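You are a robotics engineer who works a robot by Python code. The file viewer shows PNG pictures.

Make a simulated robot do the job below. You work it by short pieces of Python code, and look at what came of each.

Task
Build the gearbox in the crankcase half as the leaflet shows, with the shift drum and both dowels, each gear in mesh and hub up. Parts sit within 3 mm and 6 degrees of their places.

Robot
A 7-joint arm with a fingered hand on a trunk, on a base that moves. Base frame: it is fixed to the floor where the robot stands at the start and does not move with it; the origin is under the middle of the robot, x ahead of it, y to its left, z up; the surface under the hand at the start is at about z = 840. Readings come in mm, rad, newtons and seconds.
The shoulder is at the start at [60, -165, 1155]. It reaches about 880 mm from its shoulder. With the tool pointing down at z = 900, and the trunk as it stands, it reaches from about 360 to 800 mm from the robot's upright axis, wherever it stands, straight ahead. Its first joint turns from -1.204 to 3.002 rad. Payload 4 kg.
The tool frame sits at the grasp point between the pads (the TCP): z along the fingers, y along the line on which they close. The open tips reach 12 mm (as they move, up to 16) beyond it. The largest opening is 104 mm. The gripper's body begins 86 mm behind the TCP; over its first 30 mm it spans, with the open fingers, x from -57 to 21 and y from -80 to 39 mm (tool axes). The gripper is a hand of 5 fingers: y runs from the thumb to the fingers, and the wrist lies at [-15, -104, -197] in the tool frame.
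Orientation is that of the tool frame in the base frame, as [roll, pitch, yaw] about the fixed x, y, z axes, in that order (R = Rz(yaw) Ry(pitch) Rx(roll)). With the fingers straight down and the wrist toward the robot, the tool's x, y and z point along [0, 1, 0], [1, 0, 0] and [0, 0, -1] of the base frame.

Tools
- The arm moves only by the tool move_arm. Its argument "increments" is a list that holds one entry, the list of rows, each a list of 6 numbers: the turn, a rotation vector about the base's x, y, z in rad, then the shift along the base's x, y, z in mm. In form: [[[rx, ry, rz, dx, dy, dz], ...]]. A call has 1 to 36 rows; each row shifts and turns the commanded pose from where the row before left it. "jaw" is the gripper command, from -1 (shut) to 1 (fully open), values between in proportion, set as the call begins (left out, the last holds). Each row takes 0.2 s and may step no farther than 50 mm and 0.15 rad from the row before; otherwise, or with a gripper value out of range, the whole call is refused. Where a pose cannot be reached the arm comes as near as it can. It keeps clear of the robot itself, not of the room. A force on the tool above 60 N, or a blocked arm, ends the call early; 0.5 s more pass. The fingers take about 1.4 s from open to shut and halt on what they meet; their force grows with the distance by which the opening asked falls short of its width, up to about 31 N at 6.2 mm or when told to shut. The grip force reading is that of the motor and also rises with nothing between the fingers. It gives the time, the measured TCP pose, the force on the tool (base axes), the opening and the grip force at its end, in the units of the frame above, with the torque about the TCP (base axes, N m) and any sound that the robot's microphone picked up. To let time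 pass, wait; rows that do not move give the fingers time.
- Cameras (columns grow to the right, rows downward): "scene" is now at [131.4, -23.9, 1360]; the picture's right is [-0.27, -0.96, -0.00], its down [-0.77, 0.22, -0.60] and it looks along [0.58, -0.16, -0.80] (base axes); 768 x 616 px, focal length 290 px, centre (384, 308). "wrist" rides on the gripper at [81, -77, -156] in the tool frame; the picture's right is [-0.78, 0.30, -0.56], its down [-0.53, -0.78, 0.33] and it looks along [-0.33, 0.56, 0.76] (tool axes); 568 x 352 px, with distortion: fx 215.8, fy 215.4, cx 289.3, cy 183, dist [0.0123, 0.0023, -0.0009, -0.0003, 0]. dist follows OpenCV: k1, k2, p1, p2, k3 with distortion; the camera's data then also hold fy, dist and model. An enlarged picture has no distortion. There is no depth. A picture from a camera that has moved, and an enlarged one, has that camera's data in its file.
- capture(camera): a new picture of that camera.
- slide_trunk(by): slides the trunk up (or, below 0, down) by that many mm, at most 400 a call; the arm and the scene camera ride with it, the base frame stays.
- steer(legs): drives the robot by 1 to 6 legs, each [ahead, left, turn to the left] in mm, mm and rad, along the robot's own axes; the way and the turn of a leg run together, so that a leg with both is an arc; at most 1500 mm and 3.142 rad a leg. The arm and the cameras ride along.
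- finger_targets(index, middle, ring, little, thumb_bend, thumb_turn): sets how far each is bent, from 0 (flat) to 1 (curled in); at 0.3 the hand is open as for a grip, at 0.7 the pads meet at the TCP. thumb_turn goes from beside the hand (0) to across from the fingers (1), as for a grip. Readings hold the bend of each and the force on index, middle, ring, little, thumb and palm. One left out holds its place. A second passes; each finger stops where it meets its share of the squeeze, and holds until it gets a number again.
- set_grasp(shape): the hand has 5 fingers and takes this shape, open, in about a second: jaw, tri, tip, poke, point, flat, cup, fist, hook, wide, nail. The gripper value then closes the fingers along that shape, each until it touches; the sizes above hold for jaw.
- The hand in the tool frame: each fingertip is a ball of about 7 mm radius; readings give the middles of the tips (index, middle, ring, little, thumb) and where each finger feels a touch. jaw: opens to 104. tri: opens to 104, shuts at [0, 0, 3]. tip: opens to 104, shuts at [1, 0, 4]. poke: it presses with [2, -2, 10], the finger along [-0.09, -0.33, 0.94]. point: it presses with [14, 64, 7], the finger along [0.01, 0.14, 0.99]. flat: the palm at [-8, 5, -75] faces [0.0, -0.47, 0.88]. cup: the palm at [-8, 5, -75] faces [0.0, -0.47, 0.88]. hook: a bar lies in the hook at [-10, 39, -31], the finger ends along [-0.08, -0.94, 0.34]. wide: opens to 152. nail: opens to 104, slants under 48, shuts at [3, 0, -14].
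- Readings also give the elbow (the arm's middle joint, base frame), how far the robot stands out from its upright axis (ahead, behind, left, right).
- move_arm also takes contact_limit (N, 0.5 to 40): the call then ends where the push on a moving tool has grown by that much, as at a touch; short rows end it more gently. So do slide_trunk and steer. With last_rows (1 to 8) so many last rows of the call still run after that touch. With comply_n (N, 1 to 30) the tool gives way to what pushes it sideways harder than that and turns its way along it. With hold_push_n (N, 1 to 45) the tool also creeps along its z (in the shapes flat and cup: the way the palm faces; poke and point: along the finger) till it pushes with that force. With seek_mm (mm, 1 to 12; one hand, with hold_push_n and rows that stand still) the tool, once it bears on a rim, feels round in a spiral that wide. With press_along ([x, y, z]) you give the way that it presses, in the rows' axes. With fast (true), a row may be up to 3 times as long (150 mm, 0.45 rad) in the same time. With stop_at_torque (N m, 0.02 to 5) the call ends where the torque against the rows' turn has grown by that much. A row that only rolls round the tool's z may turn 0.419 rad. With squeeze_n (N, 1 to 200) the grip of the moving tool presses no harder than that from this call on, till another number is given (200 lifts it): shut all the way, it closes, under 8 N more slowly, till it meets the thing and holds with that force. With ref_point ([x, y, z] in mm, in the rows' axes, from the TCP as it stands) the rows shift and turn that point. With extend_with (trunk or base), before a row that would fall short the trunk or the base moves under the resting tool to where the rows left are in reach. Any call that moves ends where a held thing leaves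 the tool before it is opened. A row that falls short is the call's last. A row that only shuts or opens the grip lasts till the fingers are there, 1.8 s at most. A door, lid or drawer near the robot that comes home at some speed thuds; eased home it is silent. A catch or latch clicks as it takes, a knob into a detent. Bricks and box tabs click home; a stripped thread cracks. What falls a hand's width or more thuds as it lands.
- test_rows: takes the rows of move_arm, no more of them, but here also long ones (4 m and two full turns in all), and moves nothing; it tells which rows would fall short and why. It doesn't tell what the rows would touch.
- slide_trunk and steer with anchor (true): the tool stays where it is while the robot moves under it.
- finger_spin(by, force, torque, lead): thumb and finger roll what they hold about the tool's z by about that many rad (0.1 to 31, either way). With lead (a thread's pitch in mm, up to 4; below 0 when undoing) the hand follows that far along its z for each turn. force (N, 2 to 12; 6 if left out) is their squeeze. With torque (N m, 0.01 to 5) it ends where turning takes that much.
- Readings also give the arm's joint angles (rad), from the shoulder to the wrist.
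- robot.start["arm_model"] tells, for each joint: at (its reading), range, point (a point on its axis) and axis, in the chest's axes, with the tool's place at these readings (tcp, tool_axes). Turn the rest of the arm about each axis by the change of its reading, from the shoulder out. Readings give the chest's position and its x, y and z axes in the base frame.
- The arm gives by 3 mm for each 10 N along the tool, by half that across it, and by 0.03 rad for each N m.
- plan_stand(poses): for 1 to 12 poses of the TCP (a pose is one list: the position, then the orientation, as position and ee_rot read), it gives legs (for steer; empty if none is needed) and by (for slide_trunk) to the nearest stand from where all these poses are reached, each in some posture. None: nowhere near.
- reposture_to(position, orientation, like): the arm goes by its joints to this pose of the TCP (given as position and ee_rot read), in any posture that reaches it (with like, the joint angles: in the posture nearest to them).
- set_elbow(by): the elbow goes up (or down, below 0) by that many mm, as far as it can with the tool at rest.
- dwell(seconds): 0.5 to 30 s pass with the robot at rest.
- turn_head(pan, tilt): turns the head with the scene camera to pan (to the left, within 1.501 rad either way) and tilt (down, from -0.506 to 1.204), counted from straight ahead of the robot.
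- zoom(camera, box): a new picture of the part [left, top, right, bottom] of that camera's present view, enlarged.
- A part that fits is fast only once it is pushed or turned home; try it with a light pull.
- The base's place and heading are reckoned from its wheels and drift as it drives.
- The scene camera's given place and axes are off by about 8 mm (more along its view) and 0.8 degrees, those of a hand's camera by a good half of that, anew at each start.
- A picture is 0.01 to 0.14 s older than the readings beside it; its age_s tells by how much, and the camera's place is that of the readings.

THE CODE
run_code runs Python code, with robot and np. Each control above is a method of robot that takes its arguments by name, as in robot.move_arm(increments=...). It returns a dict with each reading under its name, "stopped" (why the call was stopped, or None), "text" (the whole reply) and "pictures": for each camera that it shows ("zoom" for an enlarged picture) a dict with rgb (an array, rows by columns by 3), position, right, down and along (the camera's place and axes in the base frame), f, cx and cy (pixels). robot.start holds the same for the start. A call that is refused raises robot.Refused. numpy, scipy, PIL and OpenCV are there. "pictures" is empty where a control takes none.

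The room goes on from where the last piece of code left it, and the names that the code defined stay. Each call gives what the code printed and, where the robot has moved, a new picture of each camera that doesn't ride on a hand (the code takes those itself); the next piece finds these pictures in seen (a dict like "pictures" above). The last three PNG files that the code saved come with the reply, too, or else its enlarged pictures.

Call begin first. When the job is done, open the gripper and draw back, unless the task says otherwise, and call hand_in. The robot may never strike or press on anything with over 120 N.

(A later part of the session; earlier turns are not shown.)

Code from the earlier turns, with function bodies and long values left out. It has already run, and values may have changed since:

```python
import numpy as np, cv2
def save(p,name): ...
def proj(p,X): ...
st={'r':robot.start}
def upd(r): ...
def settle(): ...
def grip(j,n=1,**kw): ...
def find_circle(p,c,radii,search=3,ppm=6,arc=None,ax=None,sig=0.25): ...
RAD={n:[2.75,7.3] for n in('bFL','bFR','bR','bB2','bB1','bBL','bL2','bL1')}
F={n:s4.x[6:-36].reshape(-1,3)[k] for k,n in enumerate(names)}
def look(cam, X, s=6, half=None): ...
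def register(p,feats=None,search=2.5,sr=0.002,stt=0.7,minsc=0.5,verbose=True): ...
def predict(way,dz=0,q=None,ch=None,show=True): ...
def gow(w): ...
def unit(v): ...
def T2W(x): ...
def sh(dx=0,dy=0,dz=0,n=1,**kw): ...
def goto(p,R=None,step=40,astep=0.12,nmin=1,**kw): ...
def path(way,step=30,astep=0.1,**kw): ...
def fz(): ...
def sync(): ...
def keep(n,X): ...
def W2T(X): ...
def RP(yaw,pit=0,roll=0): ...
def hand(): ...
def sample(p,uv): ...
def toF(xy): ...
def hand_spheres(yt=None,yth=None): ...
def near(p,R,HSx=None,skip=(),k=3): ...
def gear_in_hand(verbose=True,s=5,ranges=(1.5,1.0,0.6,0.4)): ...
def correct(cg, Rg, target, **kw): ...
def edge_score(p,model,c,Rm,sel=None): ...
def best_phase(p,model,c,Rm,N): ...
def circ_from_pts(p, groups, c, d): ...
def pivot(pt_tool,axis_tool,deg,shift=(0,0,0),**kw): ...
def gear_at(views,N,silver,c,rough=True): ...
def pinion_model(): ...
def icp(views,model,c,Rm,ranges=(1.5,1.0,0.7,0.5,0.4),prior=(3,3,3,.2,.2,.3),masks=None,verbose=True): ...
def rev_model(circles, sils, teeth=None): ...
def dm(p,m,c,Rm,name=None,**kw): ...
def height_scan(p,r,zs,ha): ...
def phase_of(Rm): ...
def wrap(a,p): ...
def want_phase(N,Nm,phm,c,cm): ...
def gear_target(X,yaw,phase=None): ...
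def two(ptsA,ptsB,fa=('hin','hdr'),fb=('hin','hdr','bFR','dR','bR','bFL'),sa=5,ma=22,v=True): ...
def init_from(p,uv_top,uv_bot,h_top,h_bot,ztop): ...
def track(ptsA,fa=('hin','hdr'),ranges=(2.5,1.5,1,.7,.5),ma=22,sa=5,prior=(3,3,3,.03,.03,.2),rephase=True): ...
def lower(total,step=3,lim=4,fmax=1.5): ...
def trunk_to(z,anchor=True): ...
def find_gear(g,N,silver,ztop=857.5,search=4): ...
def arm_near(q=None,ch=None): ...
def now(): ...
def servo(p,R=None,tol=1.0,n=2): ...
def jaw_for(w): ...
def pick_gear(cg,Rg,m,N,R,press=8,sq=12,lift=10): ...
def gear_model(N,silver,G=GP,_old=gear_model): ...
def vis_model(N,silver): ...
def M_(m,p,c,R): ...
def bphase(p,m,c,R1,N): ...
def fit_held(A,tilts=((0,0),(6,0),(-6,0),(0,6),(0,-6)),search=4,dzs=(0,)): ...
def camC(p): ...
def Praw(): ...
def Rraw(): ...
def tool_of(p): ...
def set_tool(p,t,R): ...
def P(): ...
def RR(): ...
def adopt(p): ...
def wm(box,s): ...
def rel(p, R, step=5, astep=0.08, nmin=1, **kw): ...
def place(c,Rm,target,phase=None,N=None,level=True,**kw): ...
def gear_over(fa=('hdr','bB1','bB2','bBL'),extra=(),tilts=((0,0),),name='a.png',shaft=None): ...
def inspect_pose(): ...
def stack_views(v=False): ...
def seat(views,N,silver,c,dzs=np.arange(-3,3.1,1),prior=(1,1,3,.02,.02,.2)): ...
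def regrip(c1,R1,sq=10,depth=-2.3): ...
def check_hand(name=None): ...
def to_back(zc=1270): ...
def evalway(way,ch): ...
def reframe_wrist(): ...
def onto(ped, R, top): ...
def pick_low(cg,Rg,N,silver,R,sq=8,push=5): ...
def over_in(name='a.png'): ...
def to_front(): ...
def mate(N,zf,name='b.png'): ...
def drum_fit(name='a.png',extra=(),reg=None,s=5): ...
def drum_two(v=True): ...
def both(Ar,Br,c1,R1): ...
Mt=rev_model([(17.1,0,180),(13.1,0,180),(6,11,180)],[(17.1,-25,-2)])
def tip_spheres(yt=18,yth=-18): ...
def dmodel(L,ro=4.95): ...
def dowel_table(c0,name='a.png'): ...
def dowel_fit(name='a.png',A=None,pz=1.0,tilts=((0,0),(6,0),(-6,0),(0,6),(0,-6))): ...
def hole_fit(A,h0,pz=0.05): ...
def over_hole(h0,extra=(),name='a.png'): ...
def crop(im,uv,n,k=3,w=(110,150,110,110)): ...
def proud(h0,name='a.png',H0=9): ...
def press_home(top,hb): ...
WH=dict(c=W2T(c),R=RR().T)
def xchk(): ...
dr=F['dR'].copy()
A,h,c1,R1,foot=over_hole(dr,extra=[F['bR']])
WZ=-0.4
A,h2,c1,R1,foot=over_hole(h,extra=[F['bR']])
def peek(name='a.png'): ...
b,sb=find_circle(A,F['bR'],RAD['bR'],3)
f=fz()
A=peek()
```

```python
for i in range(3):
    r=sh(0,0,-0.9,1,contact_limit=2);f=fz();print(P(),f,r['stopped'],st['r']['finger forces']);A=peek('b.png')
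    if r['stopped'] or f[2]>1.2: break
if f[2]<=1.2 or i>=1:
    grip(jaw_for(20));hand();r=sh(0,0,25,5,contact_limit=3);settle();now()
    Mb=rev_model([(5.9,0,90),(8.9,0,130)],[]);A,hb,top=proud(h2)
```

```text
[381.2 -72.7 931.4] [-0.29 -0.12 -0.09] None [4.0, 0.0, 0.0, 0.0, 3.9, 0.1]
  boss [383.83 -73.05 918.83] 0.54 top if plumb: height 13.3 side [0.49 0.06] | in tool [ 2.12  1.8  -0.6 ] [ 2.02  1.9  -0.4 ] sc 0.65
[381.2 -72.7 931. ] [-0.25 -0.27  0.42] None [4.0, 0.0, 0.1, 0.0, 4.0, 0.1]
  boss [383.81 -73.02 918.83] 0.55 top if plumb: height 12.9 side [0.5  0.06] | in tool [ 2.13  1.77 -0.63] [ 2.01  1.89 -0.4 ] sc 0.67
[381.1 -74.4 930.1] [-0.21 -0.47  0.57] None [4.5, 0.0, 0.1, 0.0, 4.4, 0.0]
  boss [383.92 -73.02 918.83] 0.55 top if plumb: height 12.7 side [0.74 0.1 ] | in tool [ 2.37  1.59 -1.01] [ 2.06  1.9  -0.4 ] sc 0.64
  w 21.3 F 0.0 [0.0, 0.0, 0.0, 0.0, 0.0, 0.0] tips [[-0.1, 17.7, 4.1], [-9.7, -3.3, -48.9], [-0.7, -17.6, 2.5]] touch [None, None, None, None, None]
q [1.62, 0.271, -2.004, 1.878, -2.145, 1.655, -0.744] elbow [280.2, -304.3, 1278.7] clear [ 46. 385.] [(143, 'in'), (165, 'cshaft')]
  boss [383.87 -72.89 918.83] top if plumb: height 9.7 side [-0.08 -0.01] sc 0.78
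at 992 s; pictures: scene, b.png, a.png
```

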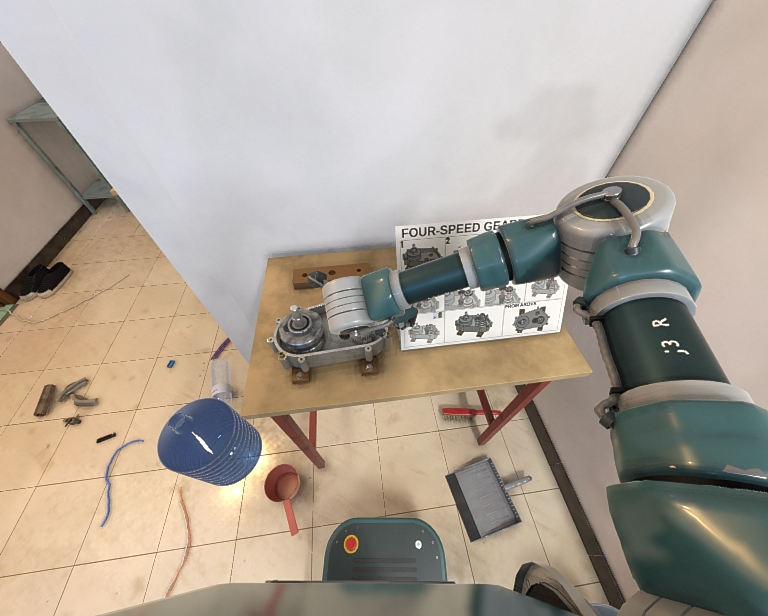

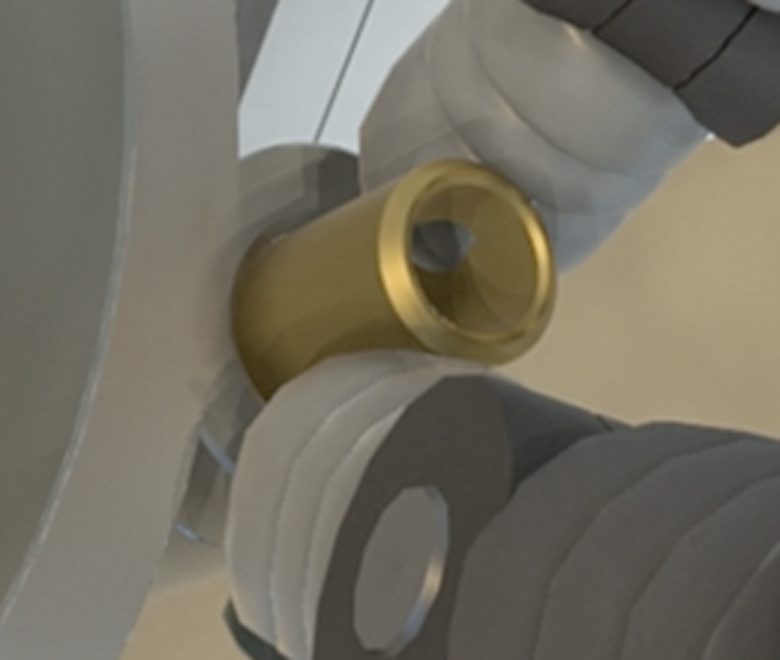

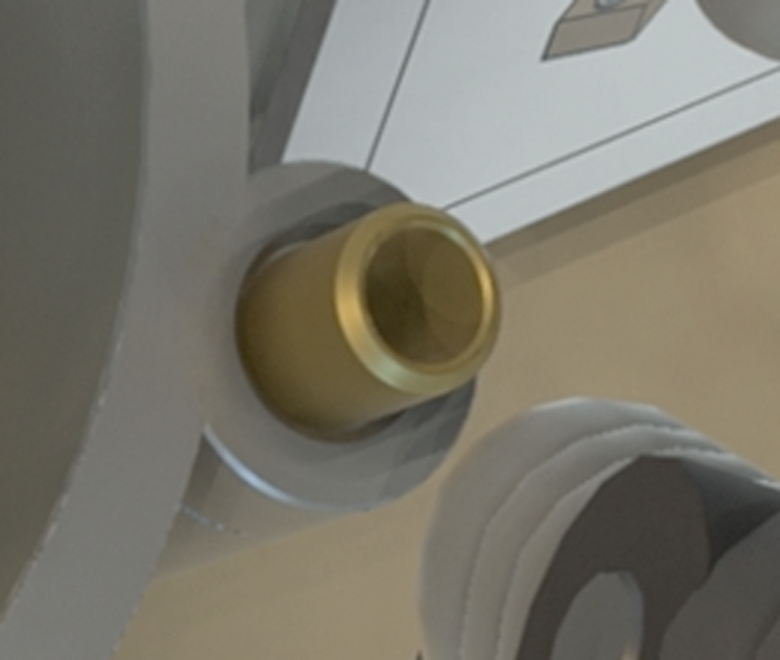

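```python
A,hb,top=press_home(top,hb);now()
sync();sh(0,0,120,7);sync();goto([430,20,1090],RP(0));upd(robot.set_grasp(shape='jaw'));grip(1.0);now()
```

```text
w 0.0 F 4.5 [0.0, 0.1, 0.1, 0.1, 0.0, 0.1] tips [[2.1, 3.1, 4.7], [-8.5, -4.5, -47.5], [-0.6, -9.5, 3.4]] touch [None, None, None, None, None]
[384.  -72.8 941.5] [-0.06  0.53  0.06] [0.0, 0.1, 0.0, 0.0, 0.0, 0.0] None
[384.8 -72.8 939.6] [-0.03  0.33  0.91] [0.0, 0.0, 0.0, 0.1, 0.0, 0.1] None
[384.7 -72.6 939.3] [-0.16 -0.25  2.47] [0.0, 0.0, 0.0, 0.1, 0.0, 0.0] None
[385.1 -73.1 940.9] [-0.56  0.12  3.66] [0.0, 0.1, 0.0, 0.0, 0.0, 0.0] None
[384.5 -73.4 939.4] [-2.18  1.34  6.1 ] [0.0, 0.1, 0.1, 0.0, 0.0, 0.0] None
[384.3 -73.4 939.2] [-1.6   1.45  7.9 ] [0.0, 0.0, 0.1, 0.0, 11.7, 0.0] None
STOP/SHORT: None 4.2 0.005
STOP/SHORT: None 4.1 0.005
[384.3 -73.3 939. ] [-1.56  1.36 10.03] [0.1, 0.0, 0.0, 0.1, 13.5, 0.0] None
  boss [384.54 -72.53 918.84] top if plumb: height 9.7 side [0.12 0.01] sc 0.8
q [1.623, 0.269, -2.002, 1.873, -2.143, 1.655, -0.75] elbow [276.5, -304.0, 1279.4] clear [ 45. 384.] [(142, 'in'), (165, 'cshaft')]
q [1.815, 0.271, -1.798, 1.775, -2.033, 1.349, -1.538] elbow [269.4, -301.9, 1349.1] clear [105. 313.] [(246, 'in'), (255, 'cshaft')]
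at 1013 s; pictures: scene, a.png
```

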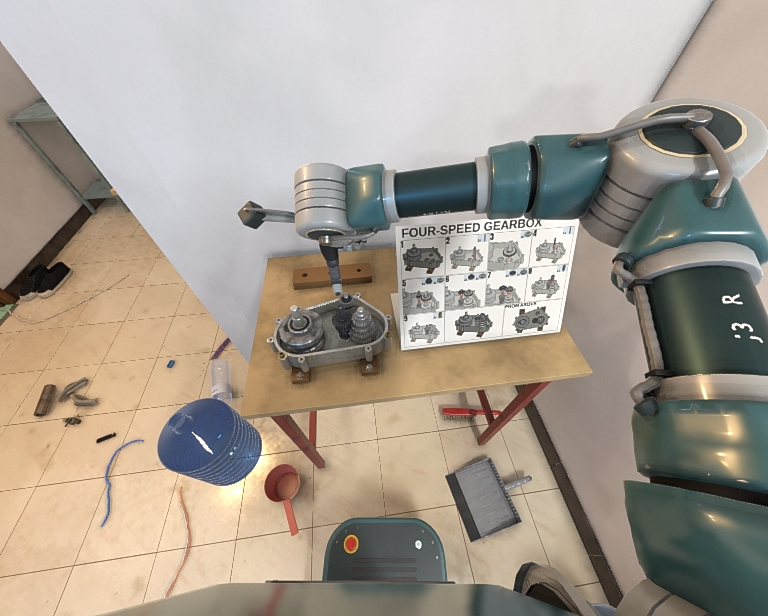

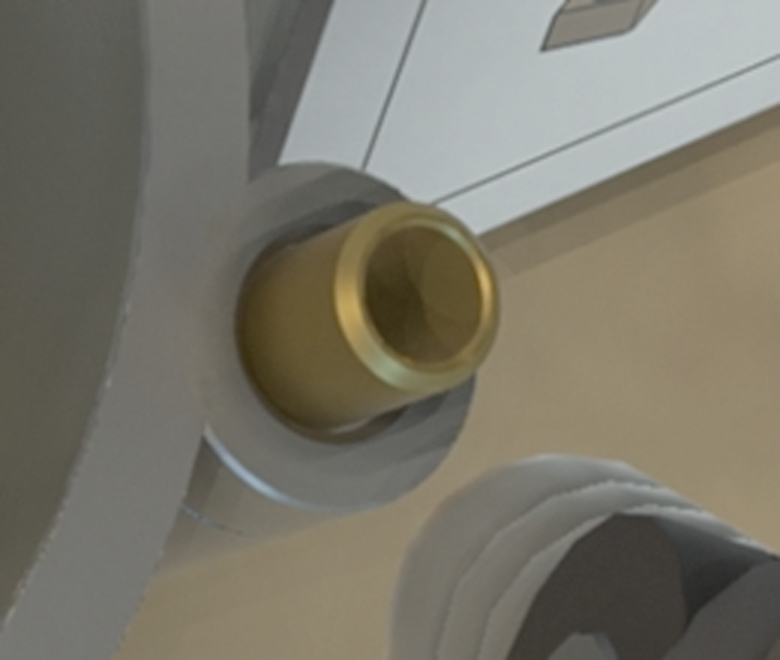

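```python
sync();goto([465,20,1060],RP(0));settle();now()
hd=F['hdr']
A=look('wrist',[hd+[0,0,75],hd,F['hin']+[0,30,0],F['bB1'],F['bB2'],F['hout']+[0,0,90],F['hout']+[-35,0,10],F['hin']+[0,0,112]],6,18);Ar=register(A,('bB1','bB2','bBL','bR'),minsc=0.55,verbose=False);save(Ar,'a.png')
sync();goto([450,150,1110],RP(10));settle()
B=look('scene',[F['hdr']+[0,0,90],F['hin'],F['bR'],F['bFR'],F['dR'],F['bBL'],F['bFL'],F['dL'],F['bL1']],6,10);Br=register(B,('bFR','bR','bFL','bBL','bL1','bL2'),minsc=0.47,verbose=False);save(Br,'b.png')
c1,R1=icp([Ar,Br],Mt,hd+[0,0,62.5],np.eye(3),prior=(3,3,3,.05,.05,.01));print('drum',c1-hd)
for N,sv,nm,z in((25,False,'hin',64),(24,True,'hout',64)):
    _,c_,R_=seat([Ar,Br],N,sv,F[nm]+[0,0,z]);print(N,c_-F[nm])
for N,sv,nm,z in((28,True,'hout',46),(32,True,'hout',28),(36,True,'hout',10)):
    _,c_,R_=seat([Ar,Br],N,sv,F[nm]+[0,0,z],dzs=[-1,0,1]);print(N,c_-F[nm])
z1=robot.zoom(camera='scene',box=[398,292,562,352])['pictures']['zoom'];save(z1,'c.png')
```

```text
q [1.754, 0.251, -1.829, 1.658, -2.077, 1.267, -1.59] elbow [272.6, -298.7, 1326.6] clear [ 73. 279.] [(212, 'in'), (225, 'cshaft')]
  fit c [467.96  25.98 951.98] tilt deg [ 0.6 -0.3] phase -0.03 inl 338 / 424
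drum [ 0.13 -0.09 62.59]
  fit c [408.74  29.96 953.19] tilt deg [-0.4  0. ] phase 1.43 inl 409 / 640
25 [-0.03 -0.21 63.79]
  fit c [414.51 -12.53 953.01] tilt deg [-0.6 -0.1] phase 3.37 inl 403 / 601
24 [ 0.   -0.23 63.62]
  fit c [414.31 -12.25 934.92] tilt deg [-0.3  0.3] phase 8.69 inl 237 / 688
28 [-0.19  0.06 45.53]
  fit c [414.57 -12.22 917.78] tilt deg [-1.5 -2. ] phase 0.25 inl 241 / 752
32 [ 0.07  0.08 28.39]
  fit c [414.34 -12.34 899.1 ] tilt deg [-0.5  0.3] phase 6.02 inl 317 / 816
36 [-0.16 -0.04  9.7 ]
at 1016 s; pictures: scene, a.png, b.png, c.png
```

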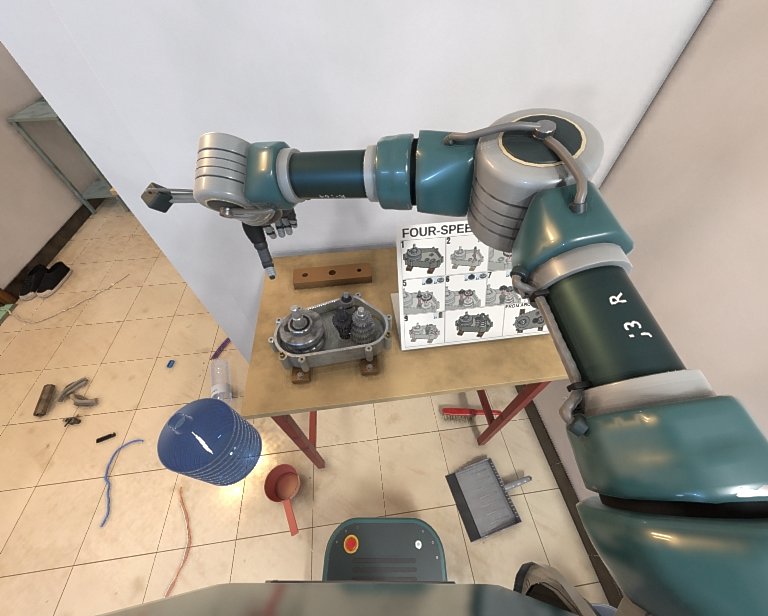

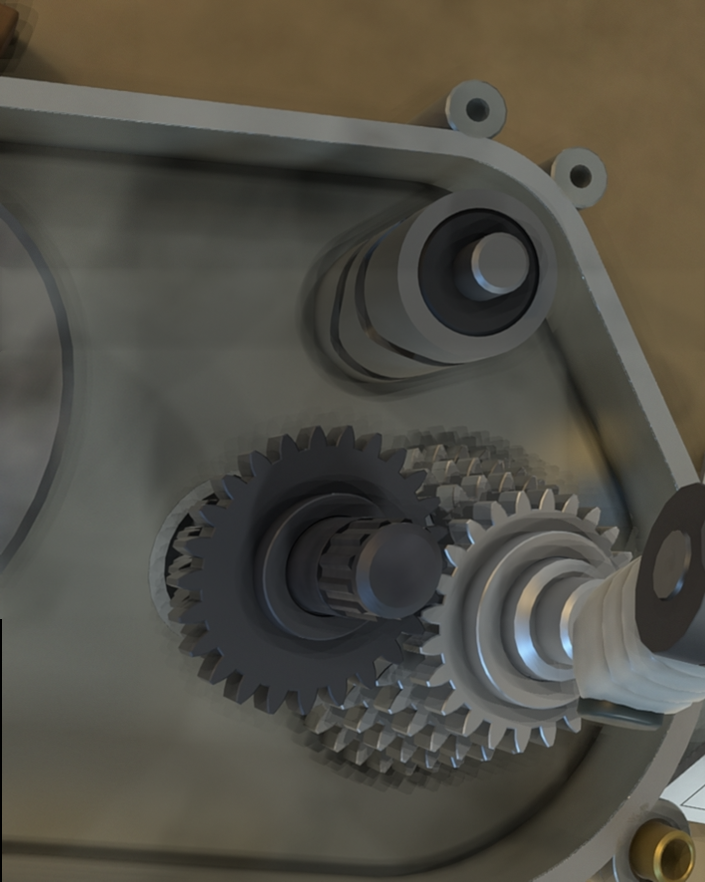

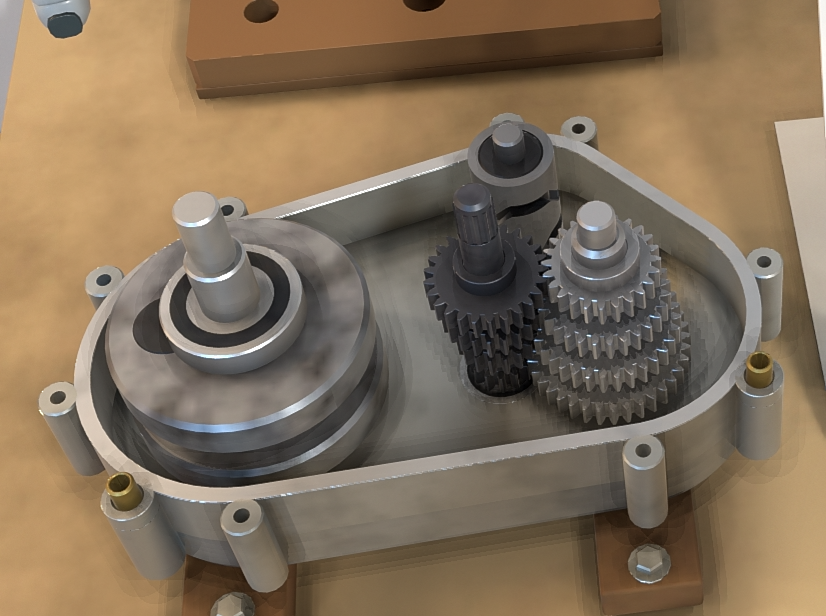

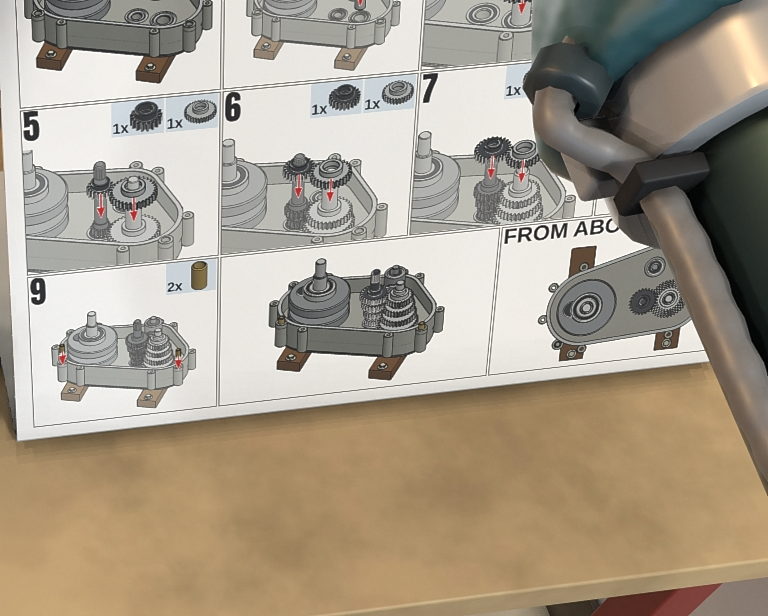

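```python
sync();way=[([400,120,1170],RP(10)),([310,110,1200],RP(15))];predict(way);path(way);settle();now();hand()
B=look('scene',[F['hdr']+[0,0,90],F['hin'],F['bR'],F['bFR'],F['dR'],F['bBL'],F['bFL'],F['dL'],F['bL1']],6,10);save(B,'b.png')
```

```text
to [ 400  120 1170] err 0.0 q [ 1.89  0.07 -1.63  1.61 -1.89  1.4  -1.71] elbow [ 268. -232. 1377.] min clear leaf,wall [203. 287.]
  to [ 310  110 1200] err 0.0 q [ 1.97  0.12 -1.54  1.88 -1.81  1.49 -1.6 ] elbow [ 256. -249. 1405.] min clear leaf,wall [233. 350.]
q [1.946, 0.108, -1.515, 1.888, -1.836, 1.52, -1.59] elbow [259.2, -247.6, 1396.7] clear [285. 422.] [(379, 'cshaft'), (391, 'in')]
  w 103.0 F 0.1 [0.0, 0.0, 0.1, 0.1, 0.1, 0.0] tips [[5.8, 57.3, 2.6], [-11.1, 58.1, 4.4], [0.4, -60.2, 1.7]] touch [None, None, None, None, None]
at 1019 s; pictures: scene, b.png
```

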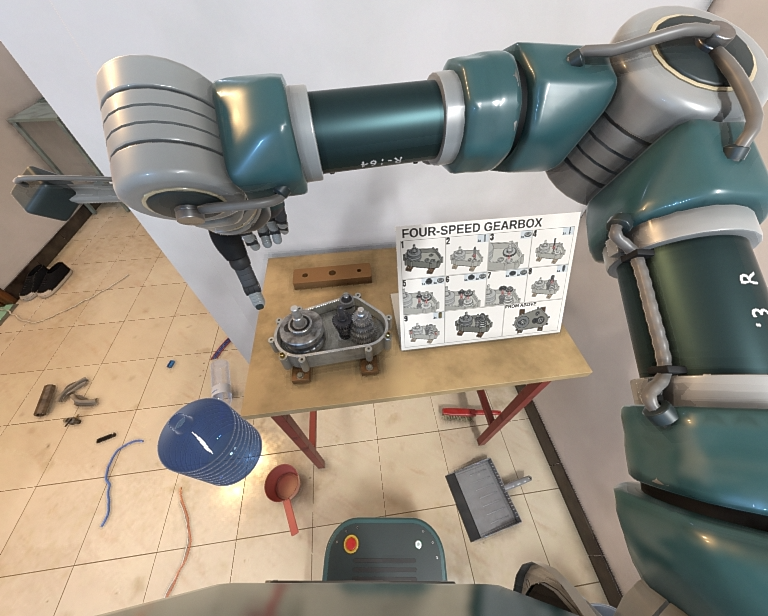

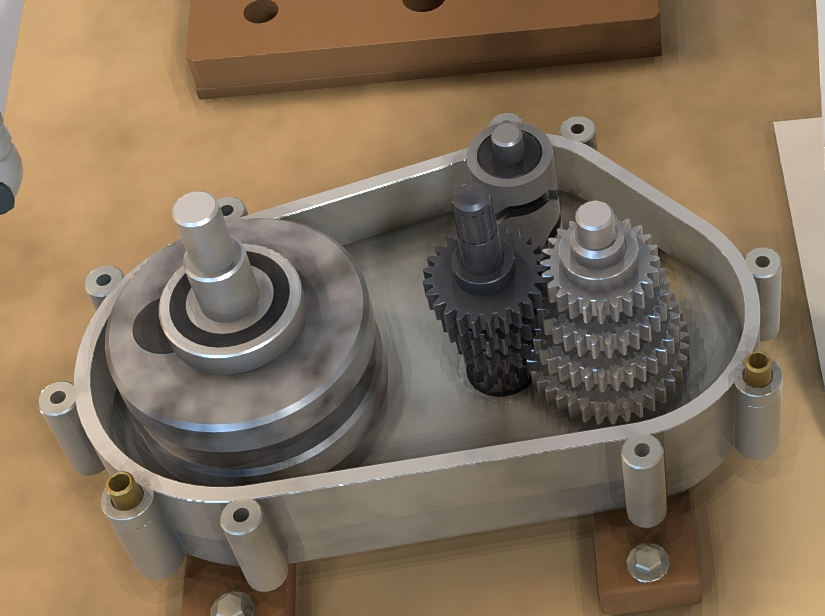

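Request:
hand_in()

```text
Handed in.
```

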